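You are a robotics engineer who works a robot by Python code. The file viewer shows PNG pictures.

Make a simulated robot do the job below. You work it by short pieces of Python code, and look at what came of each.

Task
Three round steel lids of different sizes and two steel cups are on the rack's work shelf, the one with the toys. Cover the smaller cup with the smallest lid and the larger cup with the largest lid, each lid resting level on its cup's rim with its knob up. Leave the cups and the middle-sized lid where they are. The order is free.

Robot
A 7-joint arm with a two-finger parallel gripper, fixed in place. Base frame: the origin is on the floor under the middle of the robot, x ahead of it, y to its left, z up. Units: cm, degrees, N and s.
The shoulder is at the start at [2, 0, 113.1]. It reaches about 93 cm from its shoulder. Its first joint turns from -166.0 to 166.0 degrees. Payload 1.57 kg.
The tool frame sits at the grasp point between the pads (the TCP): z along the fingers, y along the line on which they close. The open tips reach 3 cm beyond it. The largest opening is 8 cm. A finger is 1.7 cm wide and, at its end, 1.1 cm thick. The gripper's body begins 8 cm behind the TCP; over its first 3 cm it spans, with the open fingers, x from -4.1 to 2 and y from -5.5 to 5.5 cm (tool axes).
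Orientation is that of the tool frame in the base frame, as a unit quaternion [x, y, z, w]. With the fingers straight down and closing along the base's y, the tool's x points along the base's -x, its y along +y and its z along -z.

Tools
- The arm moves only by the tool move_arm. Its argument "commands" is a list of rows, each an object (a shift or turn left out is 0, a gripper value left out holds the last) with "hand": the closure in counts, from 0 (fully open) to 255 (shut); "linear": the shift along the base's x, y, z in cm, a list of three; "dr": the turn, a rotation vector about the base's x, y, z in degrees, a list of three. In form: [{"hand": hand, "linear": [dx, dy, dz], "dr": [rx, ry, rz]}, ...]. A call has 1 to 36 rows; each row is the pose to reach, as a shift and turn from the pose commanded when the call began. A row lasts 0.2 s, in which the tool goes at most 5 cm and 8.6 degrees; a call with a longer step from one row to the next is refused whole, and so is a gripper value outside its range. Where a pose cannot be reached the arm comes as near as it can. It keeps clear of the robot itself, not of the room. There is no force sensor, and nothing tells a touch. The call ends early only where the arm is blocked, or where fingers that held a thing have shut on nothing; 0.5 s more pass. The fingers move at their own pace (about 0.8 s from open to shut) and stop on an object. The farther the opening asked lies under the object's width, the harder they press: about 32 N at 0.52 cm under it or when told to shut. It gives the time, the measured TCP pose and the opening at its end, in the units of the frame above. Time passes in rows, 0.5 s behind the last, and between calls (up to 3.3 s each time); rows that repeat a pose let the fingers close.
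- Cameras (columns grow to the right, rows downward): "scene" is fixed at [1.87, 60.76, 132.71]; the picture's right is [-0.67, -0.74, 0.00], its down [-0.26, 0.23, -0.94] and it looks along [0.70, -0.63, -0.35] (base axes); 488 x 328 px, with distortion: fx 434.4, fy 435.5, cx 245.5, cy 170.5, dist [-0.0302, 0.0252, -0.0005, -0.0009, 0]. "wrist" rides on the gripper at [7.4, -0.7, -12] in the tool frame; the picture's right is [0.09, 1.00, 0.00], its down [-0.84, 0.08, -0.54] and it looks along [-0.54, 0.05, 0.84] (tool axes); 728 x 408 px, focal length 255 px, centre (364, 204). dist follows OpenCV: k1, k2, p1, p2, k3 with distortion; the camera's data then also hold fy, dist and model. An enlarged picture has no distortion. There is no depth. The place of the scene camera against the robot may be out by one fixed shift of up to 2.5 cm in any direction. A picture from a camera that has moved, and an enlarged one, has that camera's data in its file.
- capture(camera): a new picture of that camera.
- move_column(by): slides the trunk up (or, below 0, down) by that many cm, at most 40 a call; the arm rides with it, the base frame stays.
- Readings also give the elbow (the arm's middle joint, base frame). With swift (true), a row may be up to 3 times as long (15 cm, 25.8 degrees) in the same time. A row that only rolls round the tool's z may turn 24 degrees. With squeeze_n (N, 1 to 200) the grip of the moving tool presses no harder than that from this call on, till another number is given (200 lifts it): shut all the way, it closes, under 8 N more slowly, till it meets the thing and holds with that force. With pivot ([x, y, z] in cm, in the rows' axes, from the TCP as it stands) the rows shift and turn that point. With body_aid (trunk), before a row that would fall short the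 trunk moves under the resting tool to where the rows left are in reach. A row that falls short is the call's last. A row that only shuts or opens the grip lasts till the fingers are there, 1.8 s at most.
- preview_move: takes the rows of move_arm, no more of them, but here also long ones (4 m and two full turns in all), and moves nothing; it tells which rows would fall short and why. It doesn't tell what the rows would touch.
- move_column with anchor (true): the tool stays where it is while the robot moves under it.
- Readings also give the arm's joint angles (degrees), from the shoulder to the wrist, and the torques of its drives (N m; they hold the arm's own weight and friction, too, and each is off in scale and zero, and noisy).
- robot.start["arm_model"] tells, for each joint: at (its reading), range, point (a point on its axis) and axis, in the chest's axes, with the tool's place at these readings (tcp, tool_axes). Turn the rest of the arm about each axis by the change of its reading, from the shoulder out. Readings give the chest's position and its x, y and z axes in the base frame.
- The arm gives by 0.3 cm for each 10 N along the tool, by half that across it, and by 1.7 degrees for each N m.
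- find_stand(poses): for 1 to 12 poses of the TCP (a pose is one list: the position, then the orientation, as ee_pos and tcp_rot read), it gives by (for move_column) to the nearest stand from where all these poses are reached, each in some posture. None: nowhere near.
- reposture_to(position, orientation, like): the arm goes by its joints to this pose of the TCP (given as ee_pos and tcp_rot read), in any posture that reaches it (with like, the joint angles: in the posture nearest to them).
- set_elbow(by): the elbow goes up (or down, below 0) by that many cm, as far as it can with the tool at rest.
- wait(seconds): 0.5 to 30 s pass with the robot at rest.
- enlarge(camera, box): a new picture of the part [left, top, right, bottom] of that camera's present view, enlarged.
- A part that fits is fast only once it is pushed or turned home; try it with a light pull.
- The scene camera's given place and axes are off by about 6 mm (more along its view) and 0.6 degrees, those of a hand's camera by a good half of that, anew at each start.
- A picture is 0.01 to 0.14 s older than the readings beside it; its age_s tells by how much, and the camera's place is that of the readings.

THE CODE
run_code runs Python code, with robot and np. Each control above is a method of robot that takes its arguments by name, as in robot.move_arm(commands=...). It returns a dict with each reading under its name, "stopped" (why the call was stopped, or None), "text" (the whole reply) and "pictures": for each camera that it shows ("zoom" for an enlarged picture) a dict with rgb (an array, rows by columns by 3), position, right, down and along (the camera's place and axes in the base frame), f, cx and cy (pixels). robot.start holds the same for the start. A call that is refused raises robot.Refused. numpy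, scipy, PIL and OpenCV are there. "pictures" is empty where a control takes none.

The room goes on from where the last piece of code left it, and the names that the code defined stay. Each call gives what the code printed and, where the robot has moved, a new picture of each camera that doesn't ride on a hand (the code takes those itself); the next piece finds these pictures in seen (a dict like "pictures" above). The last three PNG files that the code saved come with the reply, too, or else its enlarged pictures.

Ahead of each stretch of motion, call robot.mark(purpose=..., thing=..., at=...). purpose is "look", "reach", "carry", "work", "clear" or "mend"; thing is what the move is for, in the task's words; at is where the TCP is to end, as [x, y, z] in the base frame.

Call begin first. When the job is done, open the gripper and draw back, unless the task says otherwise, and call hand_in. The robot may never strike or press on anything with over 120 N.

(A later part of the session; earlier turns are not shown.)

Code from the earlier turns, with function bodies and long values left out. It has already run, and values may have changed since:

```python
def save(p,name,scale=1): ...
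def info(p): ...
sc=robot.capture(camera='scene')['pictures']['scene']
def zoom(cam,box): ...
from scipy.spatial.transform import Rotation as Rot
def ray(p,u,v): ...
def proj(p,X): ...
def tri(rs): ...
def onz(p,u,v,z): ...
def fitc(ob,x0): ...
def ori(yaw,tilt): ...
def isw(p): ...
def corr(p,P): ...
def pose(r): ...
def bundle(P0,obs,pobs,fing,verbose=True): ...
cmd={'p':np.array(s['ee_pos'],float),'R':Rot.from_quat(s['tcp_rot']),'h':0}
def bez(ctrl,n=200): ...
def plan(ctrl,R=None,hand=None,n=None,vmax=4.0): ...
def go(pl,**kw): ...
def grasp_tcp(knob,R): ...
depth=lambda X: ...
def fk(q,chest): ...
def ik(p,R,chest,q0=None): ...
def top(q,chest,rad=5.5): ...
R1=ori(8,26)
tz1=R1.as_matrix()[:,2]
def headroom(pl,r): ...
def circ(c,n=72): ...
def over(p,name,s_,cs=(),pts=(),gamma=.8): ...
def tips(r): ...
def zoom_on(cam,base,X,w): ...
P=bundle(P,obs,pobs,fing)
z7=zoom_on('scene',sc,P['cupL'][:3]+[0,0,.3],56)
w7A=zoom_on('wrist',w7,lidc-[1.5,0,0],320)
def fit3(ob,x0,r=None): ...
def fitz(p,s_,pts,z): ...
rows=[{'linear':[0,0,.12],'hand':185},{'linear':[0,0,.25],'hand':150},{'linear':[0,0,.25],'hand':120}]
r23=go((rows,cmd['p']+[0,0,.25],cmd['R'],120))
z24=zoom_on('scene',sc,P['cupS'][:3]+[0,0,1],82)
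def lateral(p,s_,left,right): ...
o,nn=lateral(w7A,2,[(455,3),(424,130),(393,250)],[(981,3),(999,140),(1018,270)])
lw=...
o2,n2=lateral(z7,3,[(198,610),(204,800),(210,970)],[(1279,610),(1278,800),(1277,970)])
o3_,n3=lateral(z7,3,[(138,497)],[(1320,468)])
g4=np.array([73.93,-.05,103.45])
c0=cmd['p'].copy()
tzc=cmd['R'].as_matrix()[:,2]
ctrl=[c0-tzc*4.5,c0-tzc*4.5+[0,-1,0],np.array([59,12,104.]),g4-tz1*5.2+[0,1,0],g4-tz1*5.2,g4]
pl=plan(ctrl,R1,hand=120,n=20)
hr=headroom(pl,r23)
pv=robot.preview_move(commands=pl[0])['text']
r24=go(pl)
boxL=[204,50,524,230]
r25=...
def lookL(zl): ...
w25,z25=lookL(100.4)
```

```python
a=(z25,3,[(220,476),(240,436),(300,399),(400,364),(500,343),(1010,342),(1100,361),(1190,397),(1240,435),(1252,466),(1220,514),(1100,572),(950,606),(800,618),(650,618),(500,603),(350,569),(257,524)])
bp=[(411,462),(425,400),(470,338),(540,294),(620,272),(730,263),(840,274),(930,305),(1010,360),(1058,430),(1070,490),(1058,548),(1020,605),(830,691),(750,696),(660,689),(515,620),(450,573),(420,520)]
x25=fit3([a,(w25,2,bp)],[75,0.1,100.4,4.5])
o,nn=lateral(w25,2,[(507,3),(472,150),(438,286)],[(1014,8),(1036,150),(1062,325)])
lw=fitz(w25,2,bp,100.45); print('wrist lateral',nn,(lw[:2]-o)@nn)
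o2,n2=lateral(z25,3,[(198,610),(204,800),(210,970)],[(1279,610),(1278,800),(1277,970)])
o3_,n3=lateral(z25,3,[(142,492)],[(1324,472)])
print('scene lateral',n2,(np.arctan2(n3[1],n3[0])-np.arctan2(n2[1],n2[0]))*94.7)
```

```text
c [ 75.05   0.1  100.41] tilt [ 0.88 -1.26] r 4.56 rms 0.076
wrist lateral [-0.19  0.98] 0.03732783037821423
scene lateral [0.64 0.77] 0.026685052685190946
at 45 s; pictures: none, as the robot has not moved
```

```python
n=np.r_[np.radians([.7,-1.15]),1];n/=np.linalg.norm(n); ax=np.cross(n,[0,0,1]); dR=Rot.from_rotvec(ax)
arm=np.array([73.78,-.04,103.45])-np.array([75.,.12,99.8])
dp=dR.apply(arm)-arm+[-.02,-.07,0]; rv=[float(a) for a in np.degrees(ax)]; print(dp,rv)
f=lambda v:[float(a) for a in v]
rows=[{'linear':f(dp*.6+[0,0,.08]),'dr':f(np.array(rv)*.6)},{'linear':f(dp+[0,0,.08]),'dr':rv},{'linear':f(dp+[0,0,-.05]),'dr':rv},{'linear':f(dp+[0,0,-.3]),'dr':rv},{'linear':f(dp+[0,0,-.55]),'dr':rv}]
robot.mark(purpose='work',thing='largest lid',at=f(cmd['p']+dp+[0,0,-.3]))
r26=go((rows,cmd['p']+dp+[0,0,-.55],dR*cmd['R'],255))
w26,z26=lookL(100.15)
```

```text
[-0.06  0.   -0.01] [-1.1496826629326575, -0.6998068383068349, 0.0]
time: 46.0
ee_pos: [73.8, -0.13, 103.41]
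tcp_rot: [-0.069, 0.97, 0.005, 0.235]
opening: 2.58
joint angles: [1.3, 44.0, 0.5, 54.1, 3.2, 55.0, -10.4]
joint torques: [-0.59, -12.32, -0.03, -2.8, -0.08, -0.01, 0.15]
elbow: [29.53, -0.54, 124.88]
joints allow a turn about the tool's z of: [200.0, -180.0]
trunk travel left (down, up): [-19.2, 28.8]
chest position: [0.07, -0.07, 101.19]
chest axes: [[1.0, 0.0, 0.0005], [0.0, 1.0, 0.0], [-0.0005, 0.0, 1.0]]
cmd [ 73.87  -0.05 102.89] [-0.07, 0.971, 0.006, 0.23]
at 46 s; pictures: scene, a.png, b.png
```

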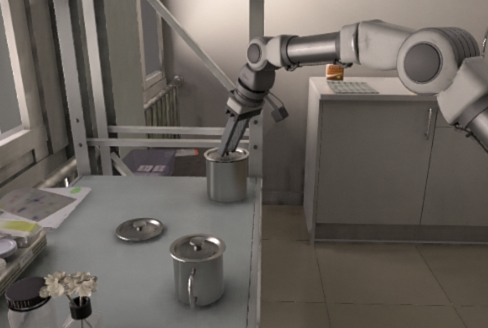

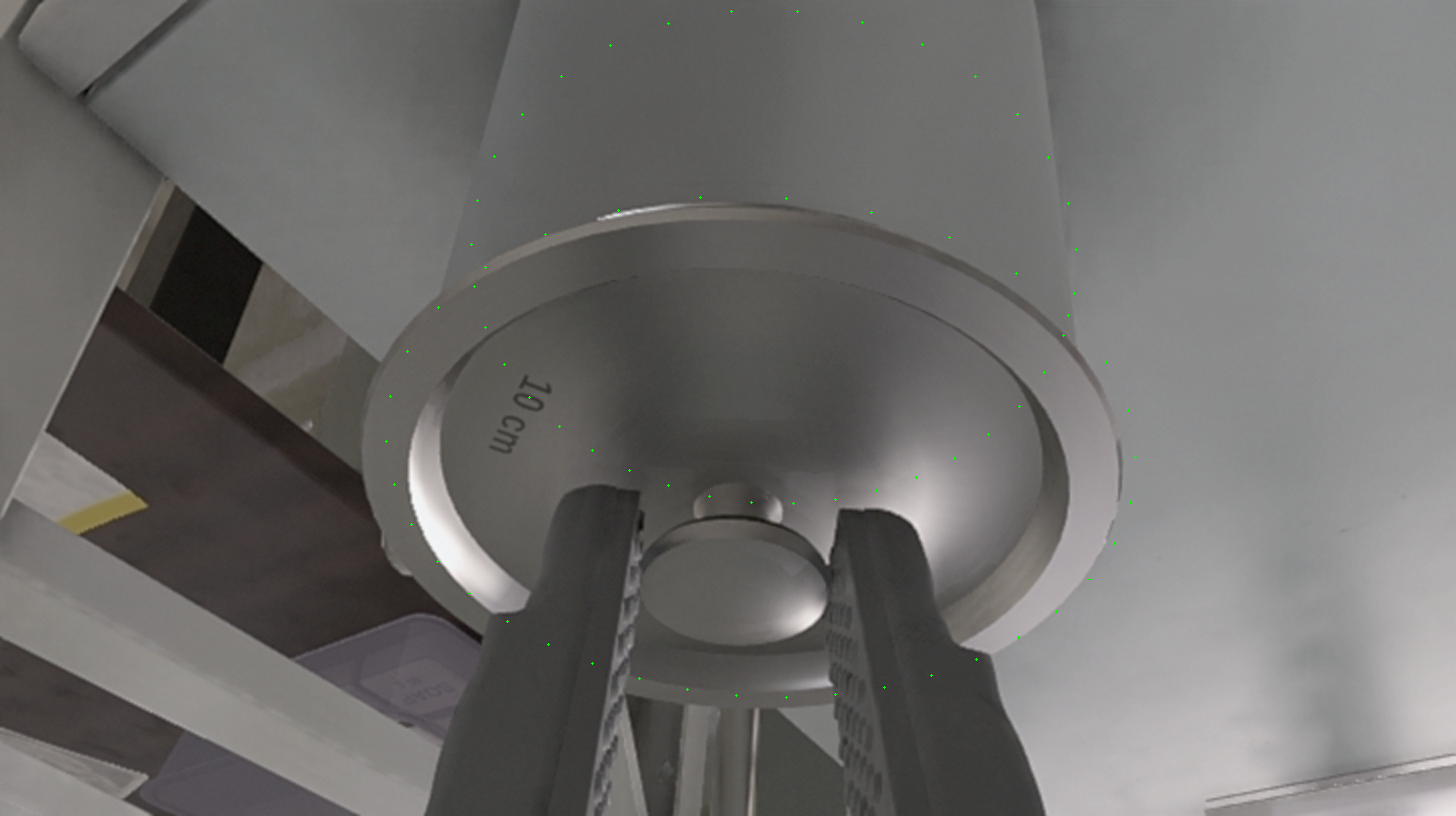

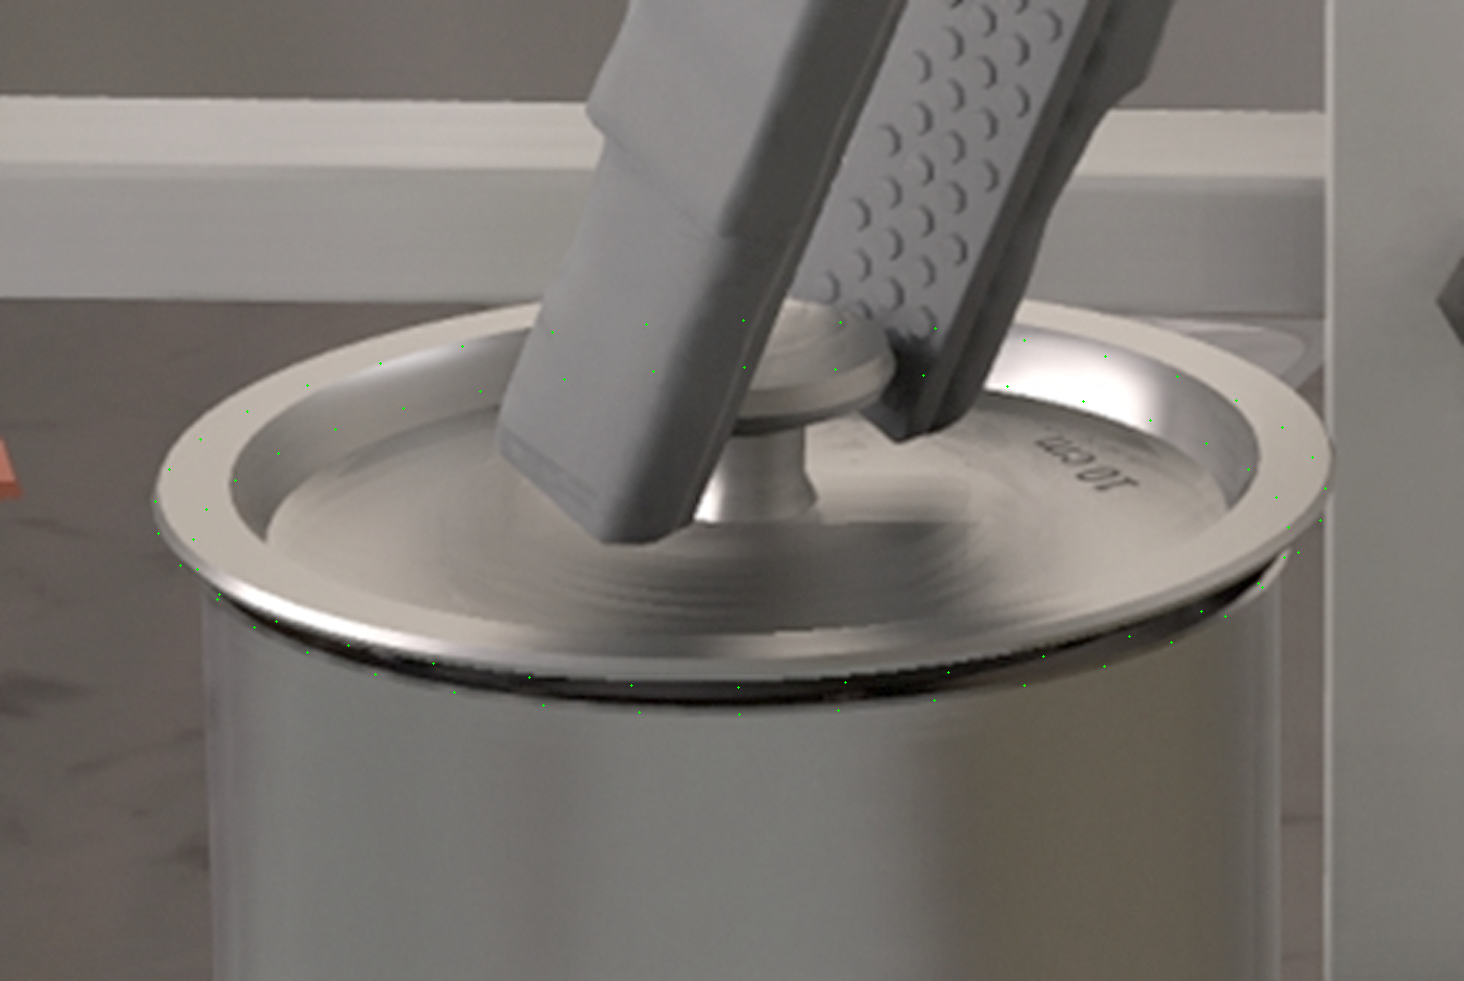

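```python
a=(z26,3,[(231,487),(250,445),(310,402),(400,365),(520,331),(1020,324),(1100,342),(1190,376),(1245,418),(1261,452),(1230,508),(1100,581),(950,617),(800,631),(650,633),(500,620),(350,584),(266,538)])
bp=[(408,465),(422,403),(470,341),(540,298),(620,277),(730,268),(840,279),(930,309),(1010,363),(1058,432),(1070,492),(1058,548),(1020,604),(830,686),(750,691),(660,685),(515,620),(450,577),(418,523)]
x26=fit3([a,(w26,2,bp)],[75,0.1,100.4,4.5])
fit3([a],[75,0.1,100.4,4.5],4.5); fit3([(w26,2,bp)],[75,0.1,100.4,4.5],4.5)
o,nn=lateral(w26,2,[(519,3),(480,150),(444,287)],[(1034,8),(1053,150),(1077,345)])
lw=fitz(w26,2,bp,100.45); l1=(lw[:2]-o)@nn; print('wrist lateral',nn,l1)
o2,n2=lateral(z26,3,[(202,610),(208,800),(213,970)],[(1282,610),(1281,800),(1280,970)])
o3_,n3=lateral(z26,3,[(152,507)],[(1335,461)])
l2=(np.arctan2(n3[1],n3[0])-np.arctan2(n2[1],n2[0]))*94.7; print('scene lateral',n2,l2,np.linalg.solve([nn,n2],[l1,l2]))
```

```text
c [ 75.11  -0.09 100.35] tilt [0.36 0.79] r 4.55 rms 0.057
c [ 75.21  -0.19 100.3 ] tilt [0.29 1.11] r 4.5 rms 0.029
c [ 74.9   -0.12 100.54] tilt [0.31 0.75] r 4.5 rms 0.046
wrist lateral [-0.18  0.98] -0.08859493723687575
scene lateral [0.64 0.77] -0.033172011445469905 [ 0.05 -0.08]
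at 46 s; pictures: none, as the robot has not moved
```

```python
axx=np.array([.99,.14,0]); arm=np.array([73.8,-.13,103.41])-np.array([75.,.05,99.8])
def rowp(dip,sh):
    rv=-axx*dip; d=Rot.from_rotvec(np.radians(rv)).apply(arm)-arm+np.array(sh)
    return {'linear':f(d),'dr':f(rv)}
seq=[(.6,[-.01,.01,.3]),(1.5,[-.03,.04,.33]),(1.7,[-.05,.10,.3]),(1.5,[-.05,.14,.25]),(.8,[-.05,.14,.1]),(0,[-.05,.14,-.1]),(-.6,[-.05,.13,-.35]),(-.95,[-.05,.12,-.55])]
rows=[rowp(*a) for a in seq]
r27=go((rows,cmd['p']+rows[-1]['linear'],Rot.from_rotvec(np.radians(rows[-1]['dr']))*cmd['R'],255))
w27,z27=lookL(100.15)
```

```text
time: 47.9
ee_pos: [73.63, -0.11, 103.38]
tcp_rot: [-0.07, 0.969, 0.011, 0.237]
opening: 2.55
joint angles: [1.7, 43.8, 0.9, 54.8, 3.6, 54.3, -10.8]
joint torques: [-0.73, -6.98, 0.31, 0.04, 0.0, 1.28, 0.1]
elbow: [29.1, -0.85, 124.73]
joints allow a turn about the tool's z of: [200.0, -180.0]
trunk travel left (down, up): [-19.2, 28.8]
chest position: [-0.01, -0.04, 101.22]
chest axes: [[1.0, 0.0, 0.0011], [0.0, 1.0, 0.0], [-0.0011, 0.0, 1.0]]
cmd [ 73.82   0.01 102.34] [-0.068, 0.971, 0.014, 0.229]
at 48 s; pictures: scene, a.png, b.png
```

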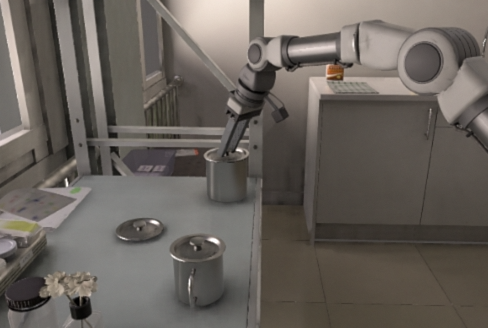

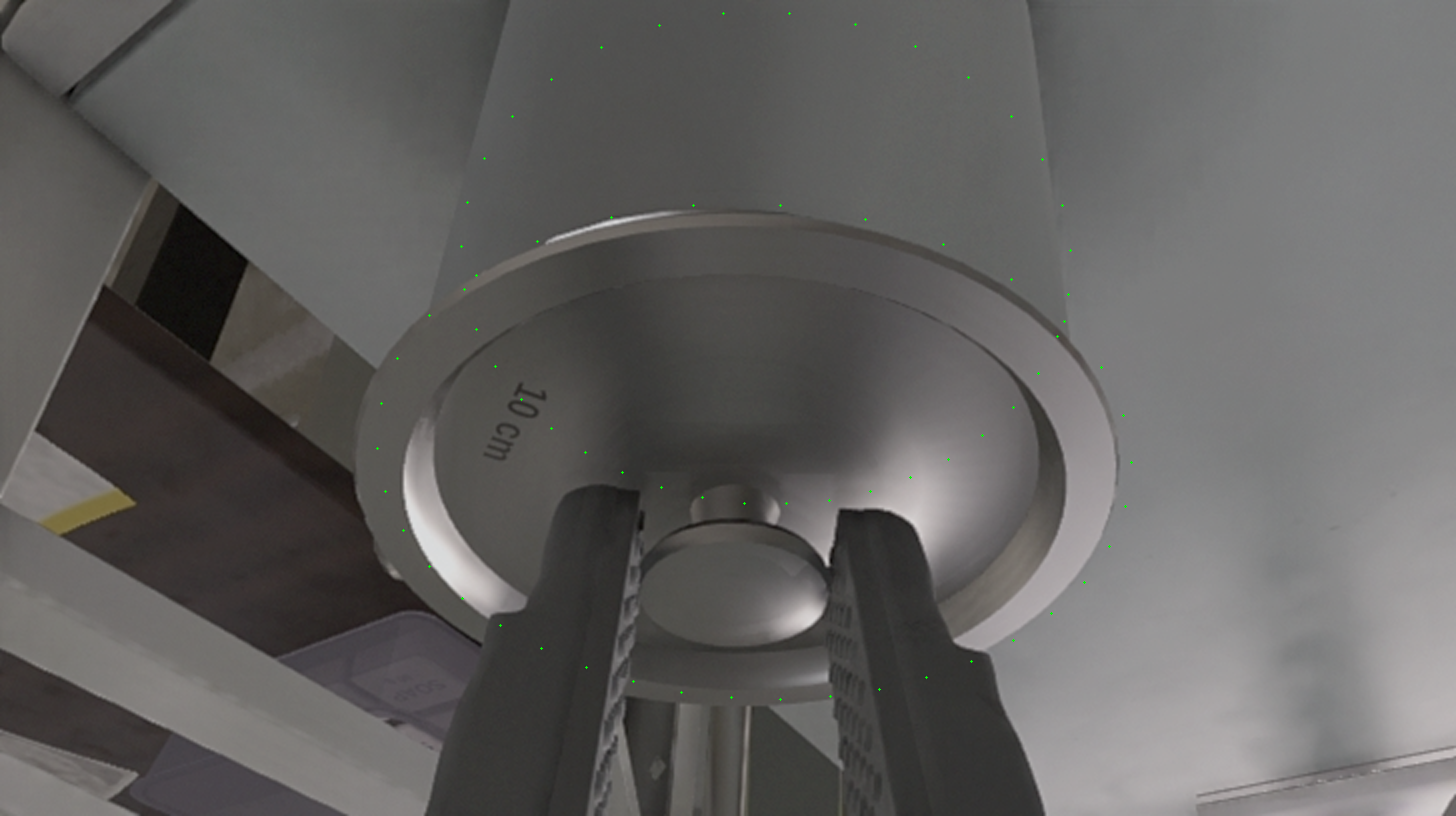

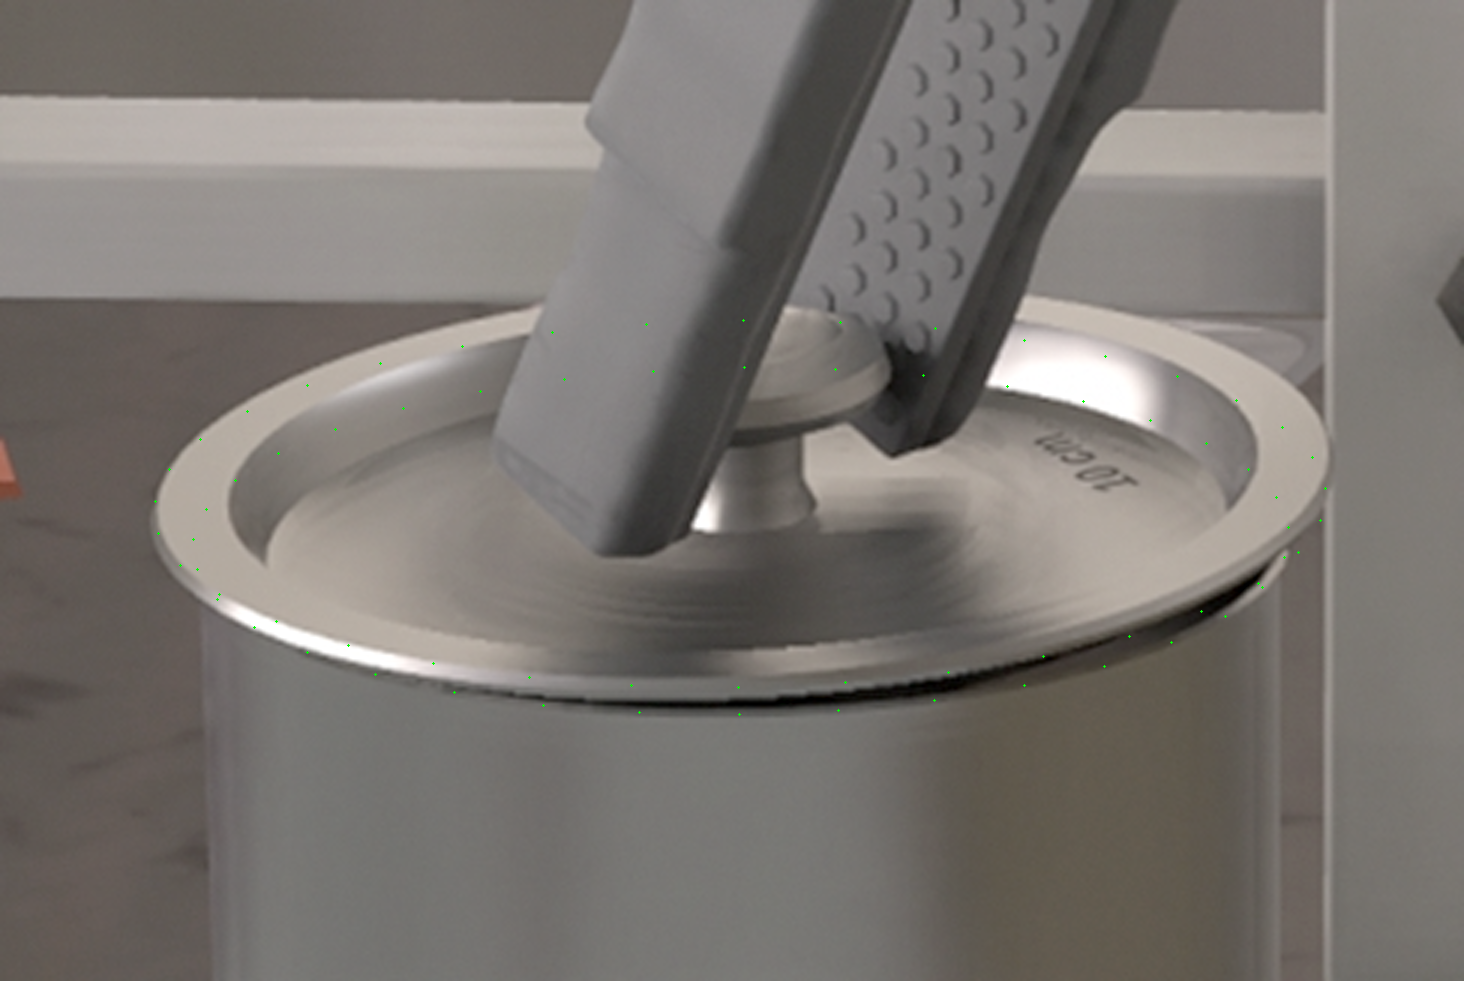

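```python
a=(z27,3,[(229,502),(248,458),(310,412),(400,372),(520,337),(1025,322),(1100,339),(1190,373),(1245,417),(1259,450),(1228,511),(1100,589),(950,630),(800,647),(650,650),(500,637),(350,602),(266,556)])
bp=[(403,478),(417,412),(465,349),(540,303),(620,283),(730,274),(840,285),(930,314),(1010,368),(1055,432),(1066,490),(1055,546),(1018,601),(830,684),(750,689),(660,685),(510,625),(447,582),(414,532)]
x27=fit3([a,(w27,2,bp)],[75,0.1,100.4,4.5])
fit3([a],[75,0.1,100.4,4.5],4.5); fit3([(w27,2,bp)],[75,0.1,100.4,4.5],4.5)
o,nn=lateral(w27,2,[(510,3),(471,150),(430,308)],[(1028,8),(1046,150),(1070,335)])
lw=fitz(w27,2,bp,100.4); l1=(lw[:2]-o)@nn; print('wrist lateral',nn,l1)
o2,n2=lateral(z27,3,[(202,620),(208,800),(213,970)],[(1281,620),(1281,800),(1280,970)])
o3_,n3=lateral(z27,3,[(151,522)],[(1333,458)])
l2=(np.arctan2(n3[1],n3[0])-np.arctan2(n2[1],n2[0]))*94.7; print('scene lateral',n2,l2,np.linalg.solve([nn,n2],[l1,l2]))
for r in (r24,r25,r26,r27): print(r['ee_pos'],np.degrees((Rot.from_quat(r['tcp_rot'])*R1.inv()).as_rotvec()))
print(np.degrees((cmd['R']*R1.inv()).as_rotvec()))
```

```text
c [ 75.08  -0.04 100.3 ] tilt [0.28 2.  ] r 4.54 rms 0.057
c [ 75.11  -0.1  100.27] tilt [0.22 2.34] r 4.5 rms 0.035
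c [ 74.9   -0.09 100.48] tilt [0.53 1.36] r 4.5 rms 0.036
wrist lateral [-0.18  0.98] -0.07840922556414108
scene lateral [0.64 0.77] -0.019684574984188043 [ 0.05 -0.07]
[73.72, -0.05, 103.44] [-0.14  0.04 -0.26]
[73.7, -0.03, 103.45] [-0.14  0.04 -0.26]
[73.8, -0.13, 103.41] [-1.13 -1.32 -0.16]
[73.63, -0.11, 103.38] [-0.47 -1.52  0.11]
[-0.21 -0.57 -0.  ]
at 48 s; pictures: none, as the robot has not moved
```

```python
seq=[([0,-.45,0],[-.02,0,.5]),([0,-.9,0],[-.03,0,1.02]),([.5,-.9,0],[-.03,-.03,1.05]),([1.2,-.9,0],[-.03,-.08,1.0]),([1.8,-.9,0],[-.03,-.125,.92])]
rows=[{'linear':f(l),'dr':f(r)} for r,l in seq]
r28=go((rows,cmd['p']+rows[-1]['linear'],Rot.from_rotvec(np.radians(rows[-1]['dr']))*cmd['R'],255))
w28,z28=lookL(100.15)
```

```text
time: 49.1
ee_pos: [73.69, -0.22, 103.31]
tcp_rot: [-0.066, 0.968, 0.029, 0.238]
opening: 2.55
joint angles: [3.1, 43.6, 2.2, 54.9, 5.3, 54.4, -11.7]
joint torques: [-0.33, -14.78, 0.26, -4.19, 0.0, -0.25, 0.05]
elbow: [29.33, -1.37, 124.74]
joints allow a turn about the tool's z of: [200.0, -180.0]
trunk travel left (down, up): [-19.2, 28.8]
chest position: [-0.06, -0.05, 101.25]
chest axes: [[1.0, 0.0, 0.0002], [0.0, 1.0, 0.0001], [-0.0002, -0.0001, 1.0]]
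cmd [ 73.79  -0.11 103.26] [-0.065, 0.969, 0.028, 0.238]
at 49 s; pictures: scene, a.png, b.png
```

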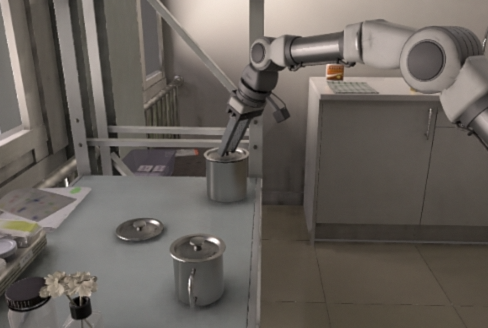

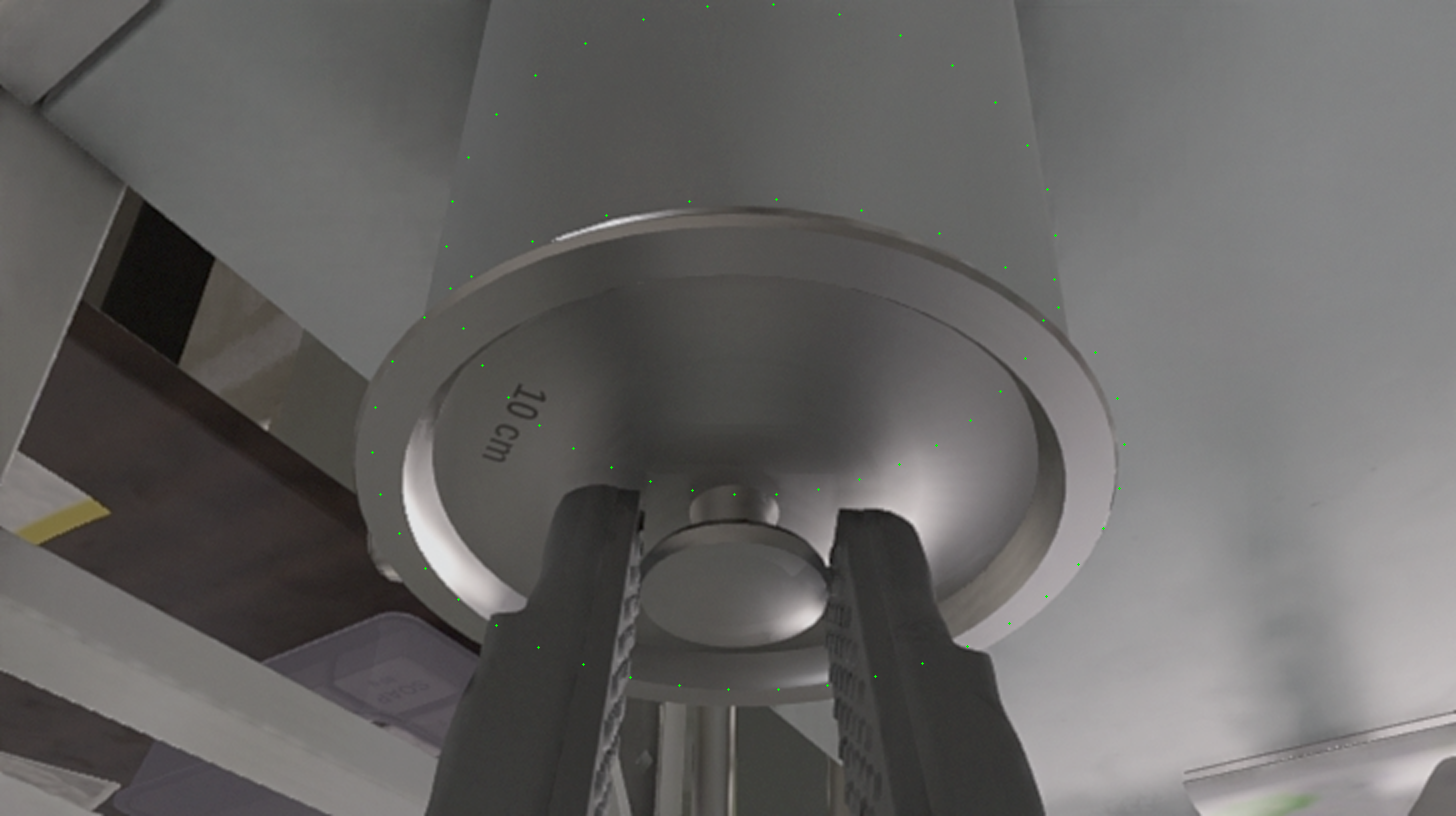

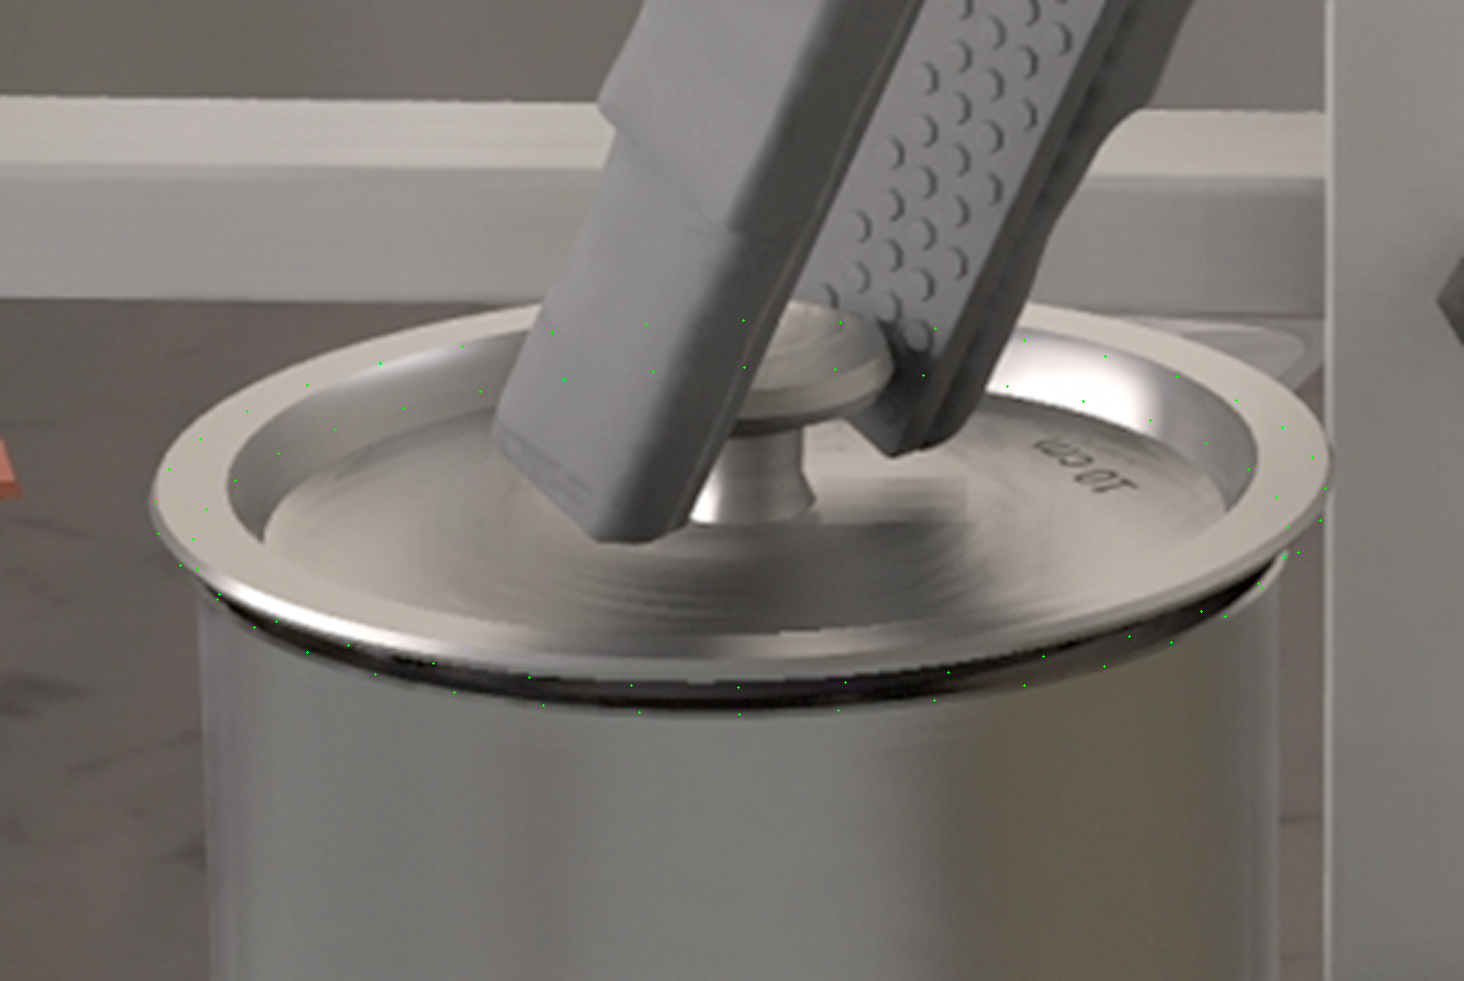

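```python
o,nn=lateral(w28,2,[(490,3),(458,150),(425,312)],[(1015,8),(1038,150),(1069,330)])
lw=fitz(w28,2,bp,100.4); l1=(lw[:2]-o)@nn
o2,n2=lateral(z28,3,[(199,620),(205,800),(211,970)],[(1279,620),(1279,800),(1278,970)])
o3_,n3=lateral(z28,3,[(149,509)],[(1333,464)])
l2=(np.arctan2(n3[1],n3[0])-np.arctan2(n2[1],n2[0]))*94.7; print(l1,l2,np.linalg.solve([nn,n2],[l1,l2]))
rows=[{'linear':[-.02,.05,.03]},{'linear':[-.04,.10,0]},{'linear':[-.05,.14,-.05]},{'linear':[-.05,.15,-.18]}]
r29=go((rows,cmd['p']+rows[-1]['linear'],cmd['R'],255))
w29,z29=lookL(100.15)
```

```text
-0.09782309451912216 -0.03359743752987015 [ 0.05 -0.09]
time: 50.1
ee_pos: [73.62, -0.07, 103.12]
tcp_rot: [-0.066, 0.968, 0.028, 0.239]
opening: 2.55
joint angles: [2.8, 43.4, 2.0, 55.3, 5.2, 54.1, -11.5]
joint torques: [-1.98, -14.2, 0.56, -3.4, 0.22, 0.01, 0.15]
elbow: [29.29, -1.14, 125.09]
joints allow a turn about the tool's z of: [200.0, -180.0]
trunk travel left (down, up): [-19.2, 28.8]
chest position: [-0.07, -0.06, 101.25]
chest axes: [[1.0, 0.0, 0.0003], [0.0, 1.0, 0.0001], [-0.0003, -0.0001, 1.0]]
cmd [ 73.74   0.04 103.08] [-0.065, 0.969, 0.028, 0.238]
at 50 s; pictures: scene, a.png, b.png
```

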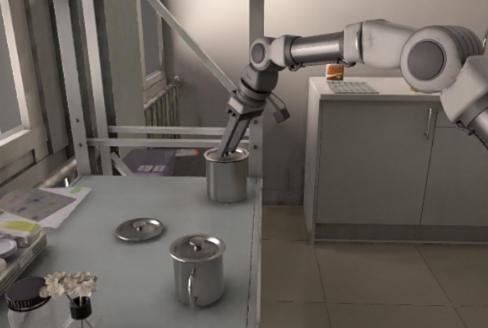

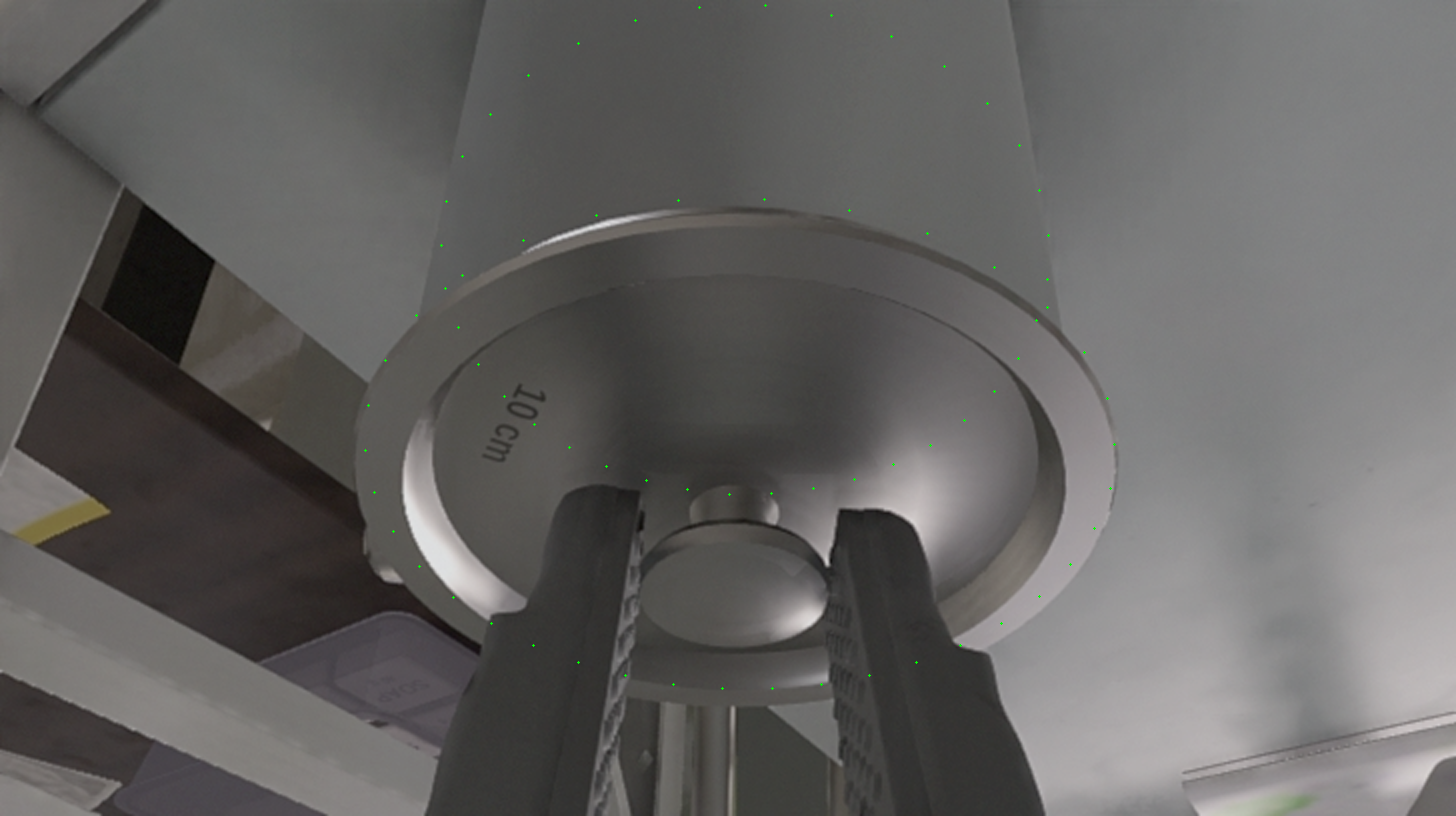

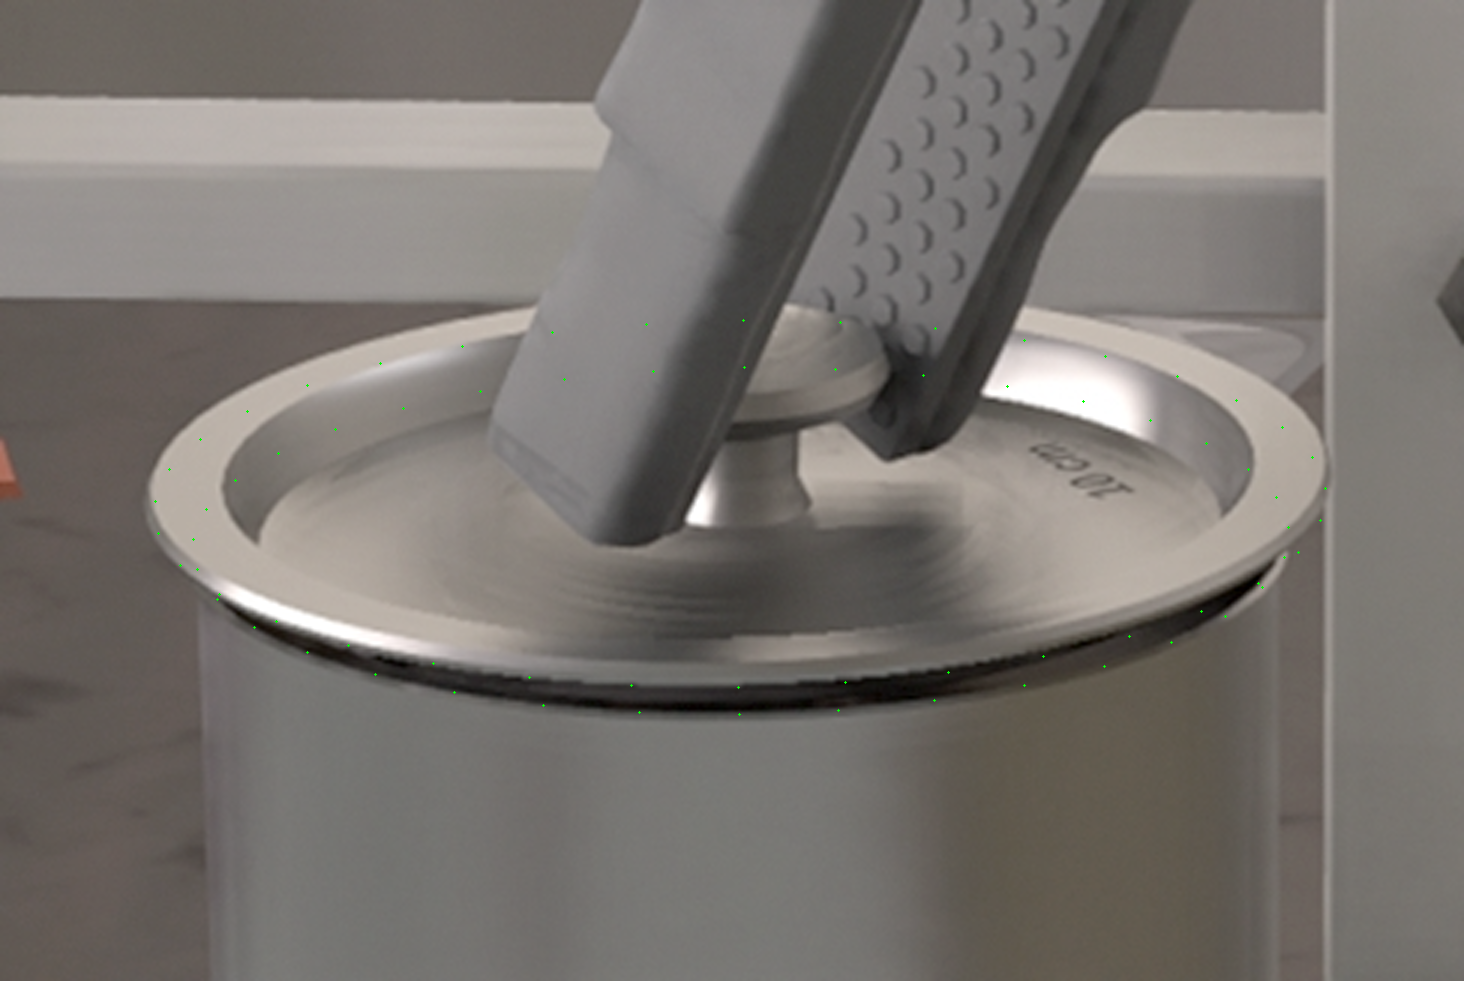

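```python
rows=[{'linear':[.02*k,-.015*k,-.3*k],'dr':[.15*k,.25*k,0]} for k in(1,2,3)]
r30=go((rows,cmd['p']+rows[-1]['linear'],Rot.from_rotvec(np.radians(rows[-1]['dr']))*cmd['R'],255))
w30,z30=lookL(100.15)
```

```text
time: 51.0
ee_pos: [73.71, -0.15, 103.19]
tcp_rot: [-0.065, 0.968, 0.03, 0.242]
opening: 2.55
joint angles: [3.1, 43.5, 2.3, 55.6, 5.5, 53.5, -11.6]
joint torques: [-0.27, -6.05, 0.02, -0.25, -0.1, 0.83, 0.18]
elbow: [29.19, -1.21, 124.97]
joints allow a turn about the tool's z of: [200.0, -180.0]
trunk travel left (down, up): [-19.2, 28.8]
chest position: [-0.04, 0.03, 101.15]
chest axes: [[1.0, 0.0, 0.0013], [0.0, 1.0, 0.0], [-0.0013, 0.0, 1.0]]
cmd [ 73.8   -0.01 102.18] [-0.064, 0.97, 0.033, 0.232]
at 51 s; pictures: scene, a.png, b.png
```

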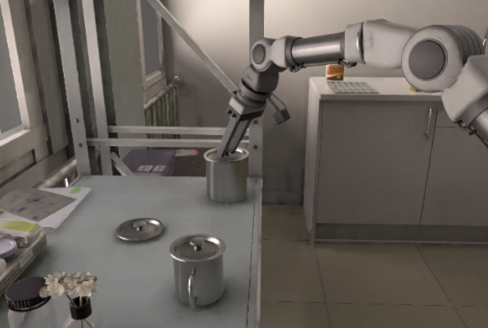

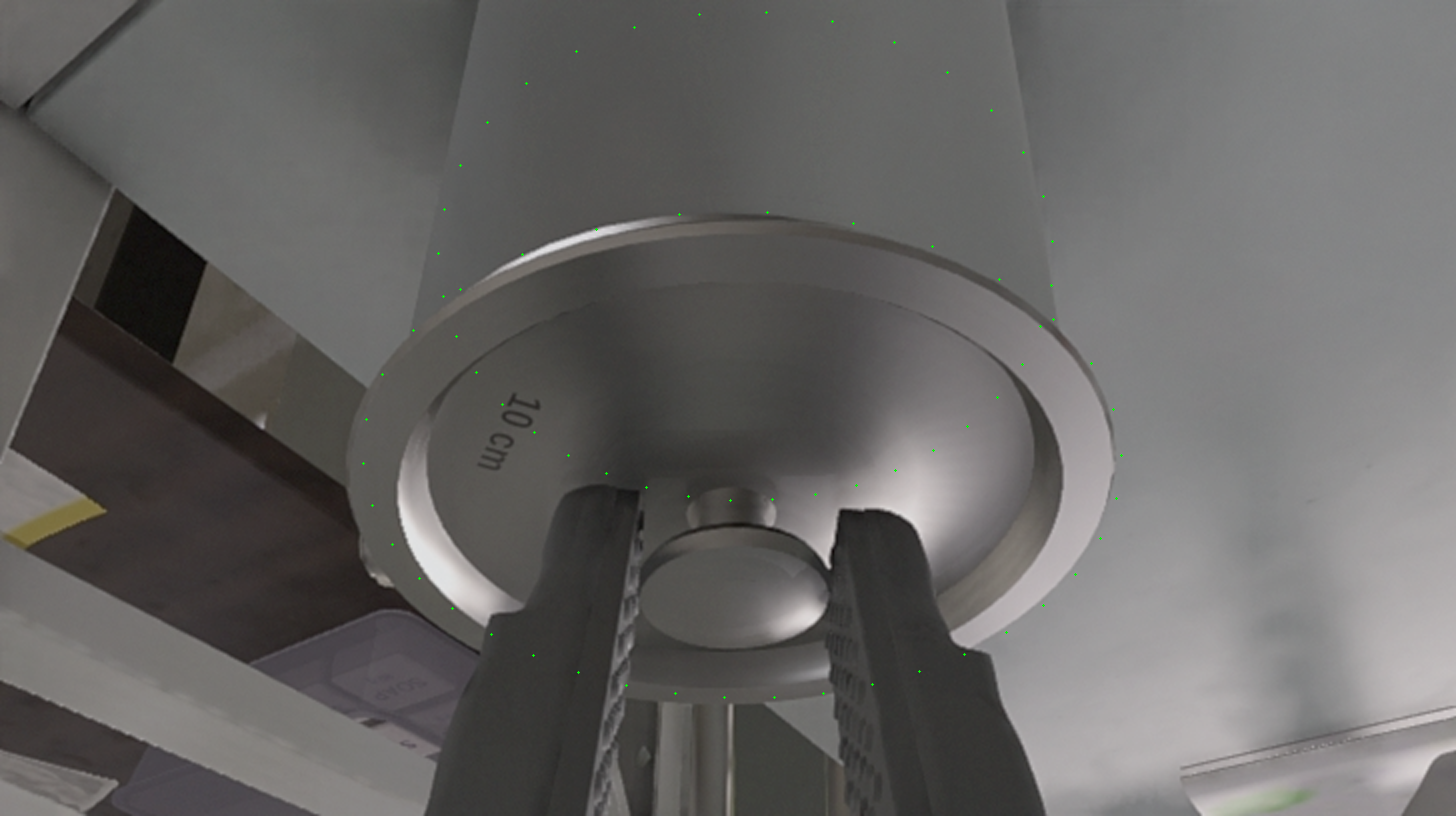

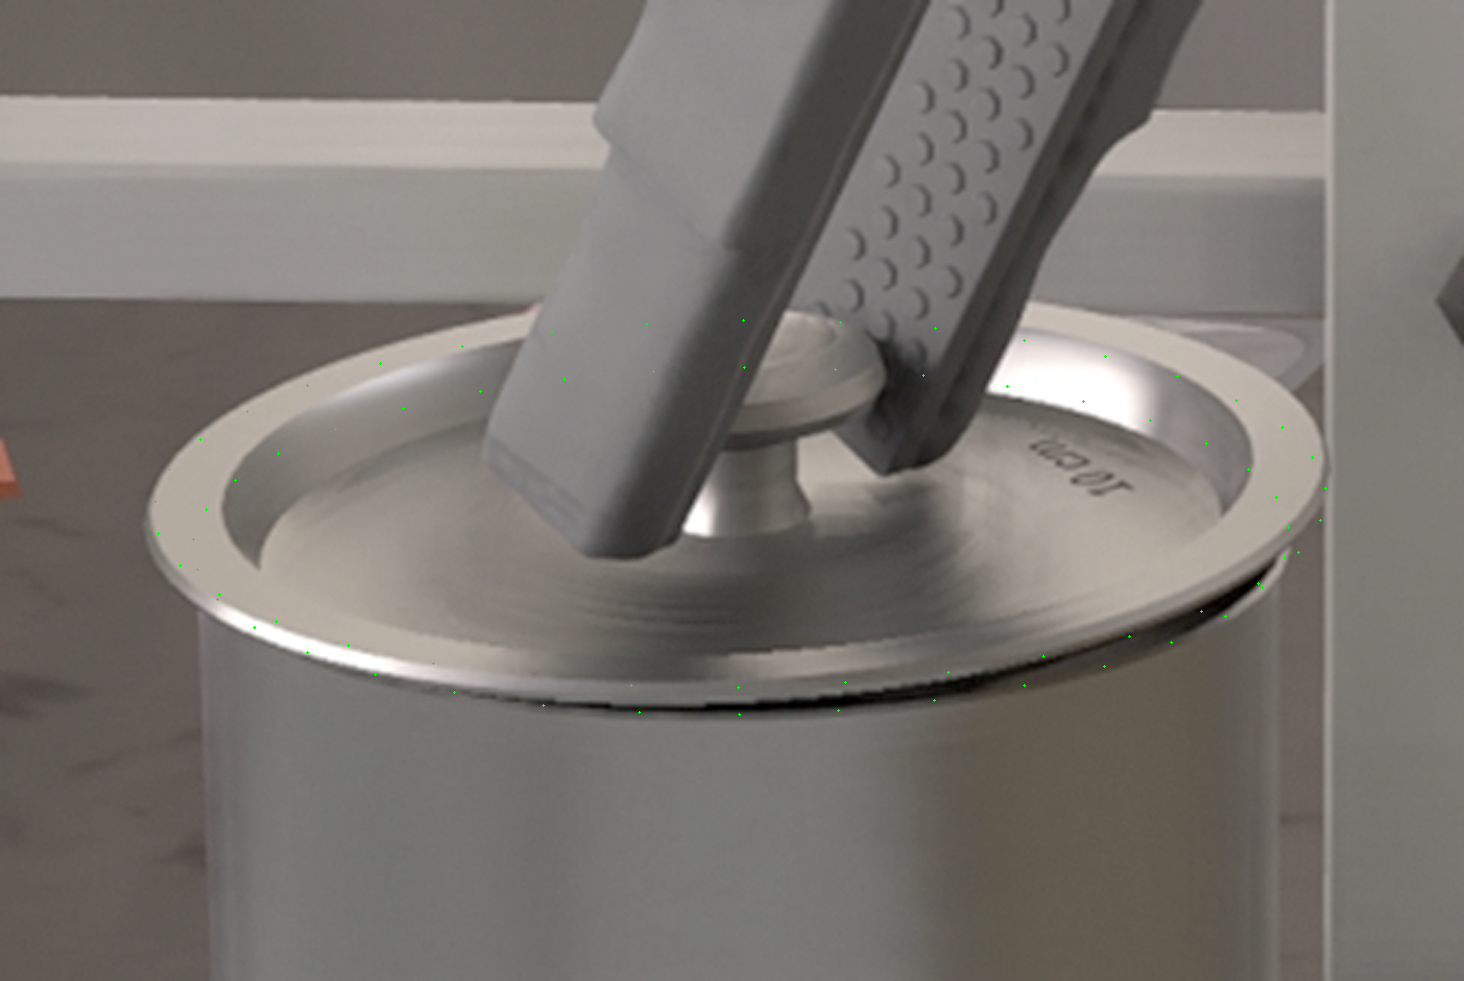

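```python
seq=[([-.2,-.45,0],[-.02,.03,.5]),([-.4,-.85,0],[-.04,.08,.98]),([-.4,-.85,0],[-.04,.17,1.0]),([-.4,-.85,0],[-.04,.27,1.0])]
rows=[{'linear':f(l),'dr':f(r)} for r,l in seq]
r31=go((rows,cmd['p']+rows[-1]['linear'],Rot.from_rotvec(np.radians(rows[-1]['dr']))*cmd['R'],255))
w31,z31=lookL(100.15)
```

```text
time: 52.1
ee_pos: [73.52, 0.11, 103.24]
tcp_rot: [-0.065, 0.968, 0.029, 0.24]
opening: 2.55
joint angles: [2.8, 43.3, 2.1, 55.8, 5.3, 53.7, -11.4]
joint torques: [-2.19, -14.26, 0.54, -4.02, 0.2, -0.07, 0.15]
elbow: [29.48, -1.17, 125.15]
joints allow a turn about the tool's z of: [200.0, -180.0]
trunk travel left (down, up): [-19.2, 28.8]
chest position: [-0.07, -0.03, 101.23]
chest axes: [[1.0, 0.0, 0.0002], [0.0, 1.0, 0.0001], [-0.0002, -0.0001, 1.0]]
cmd [ 73.76   0.26 103.18] [-0.065, 0.969, 0.029, 0.239]
at 52 s; pictures: scene, a.png, b.png
```

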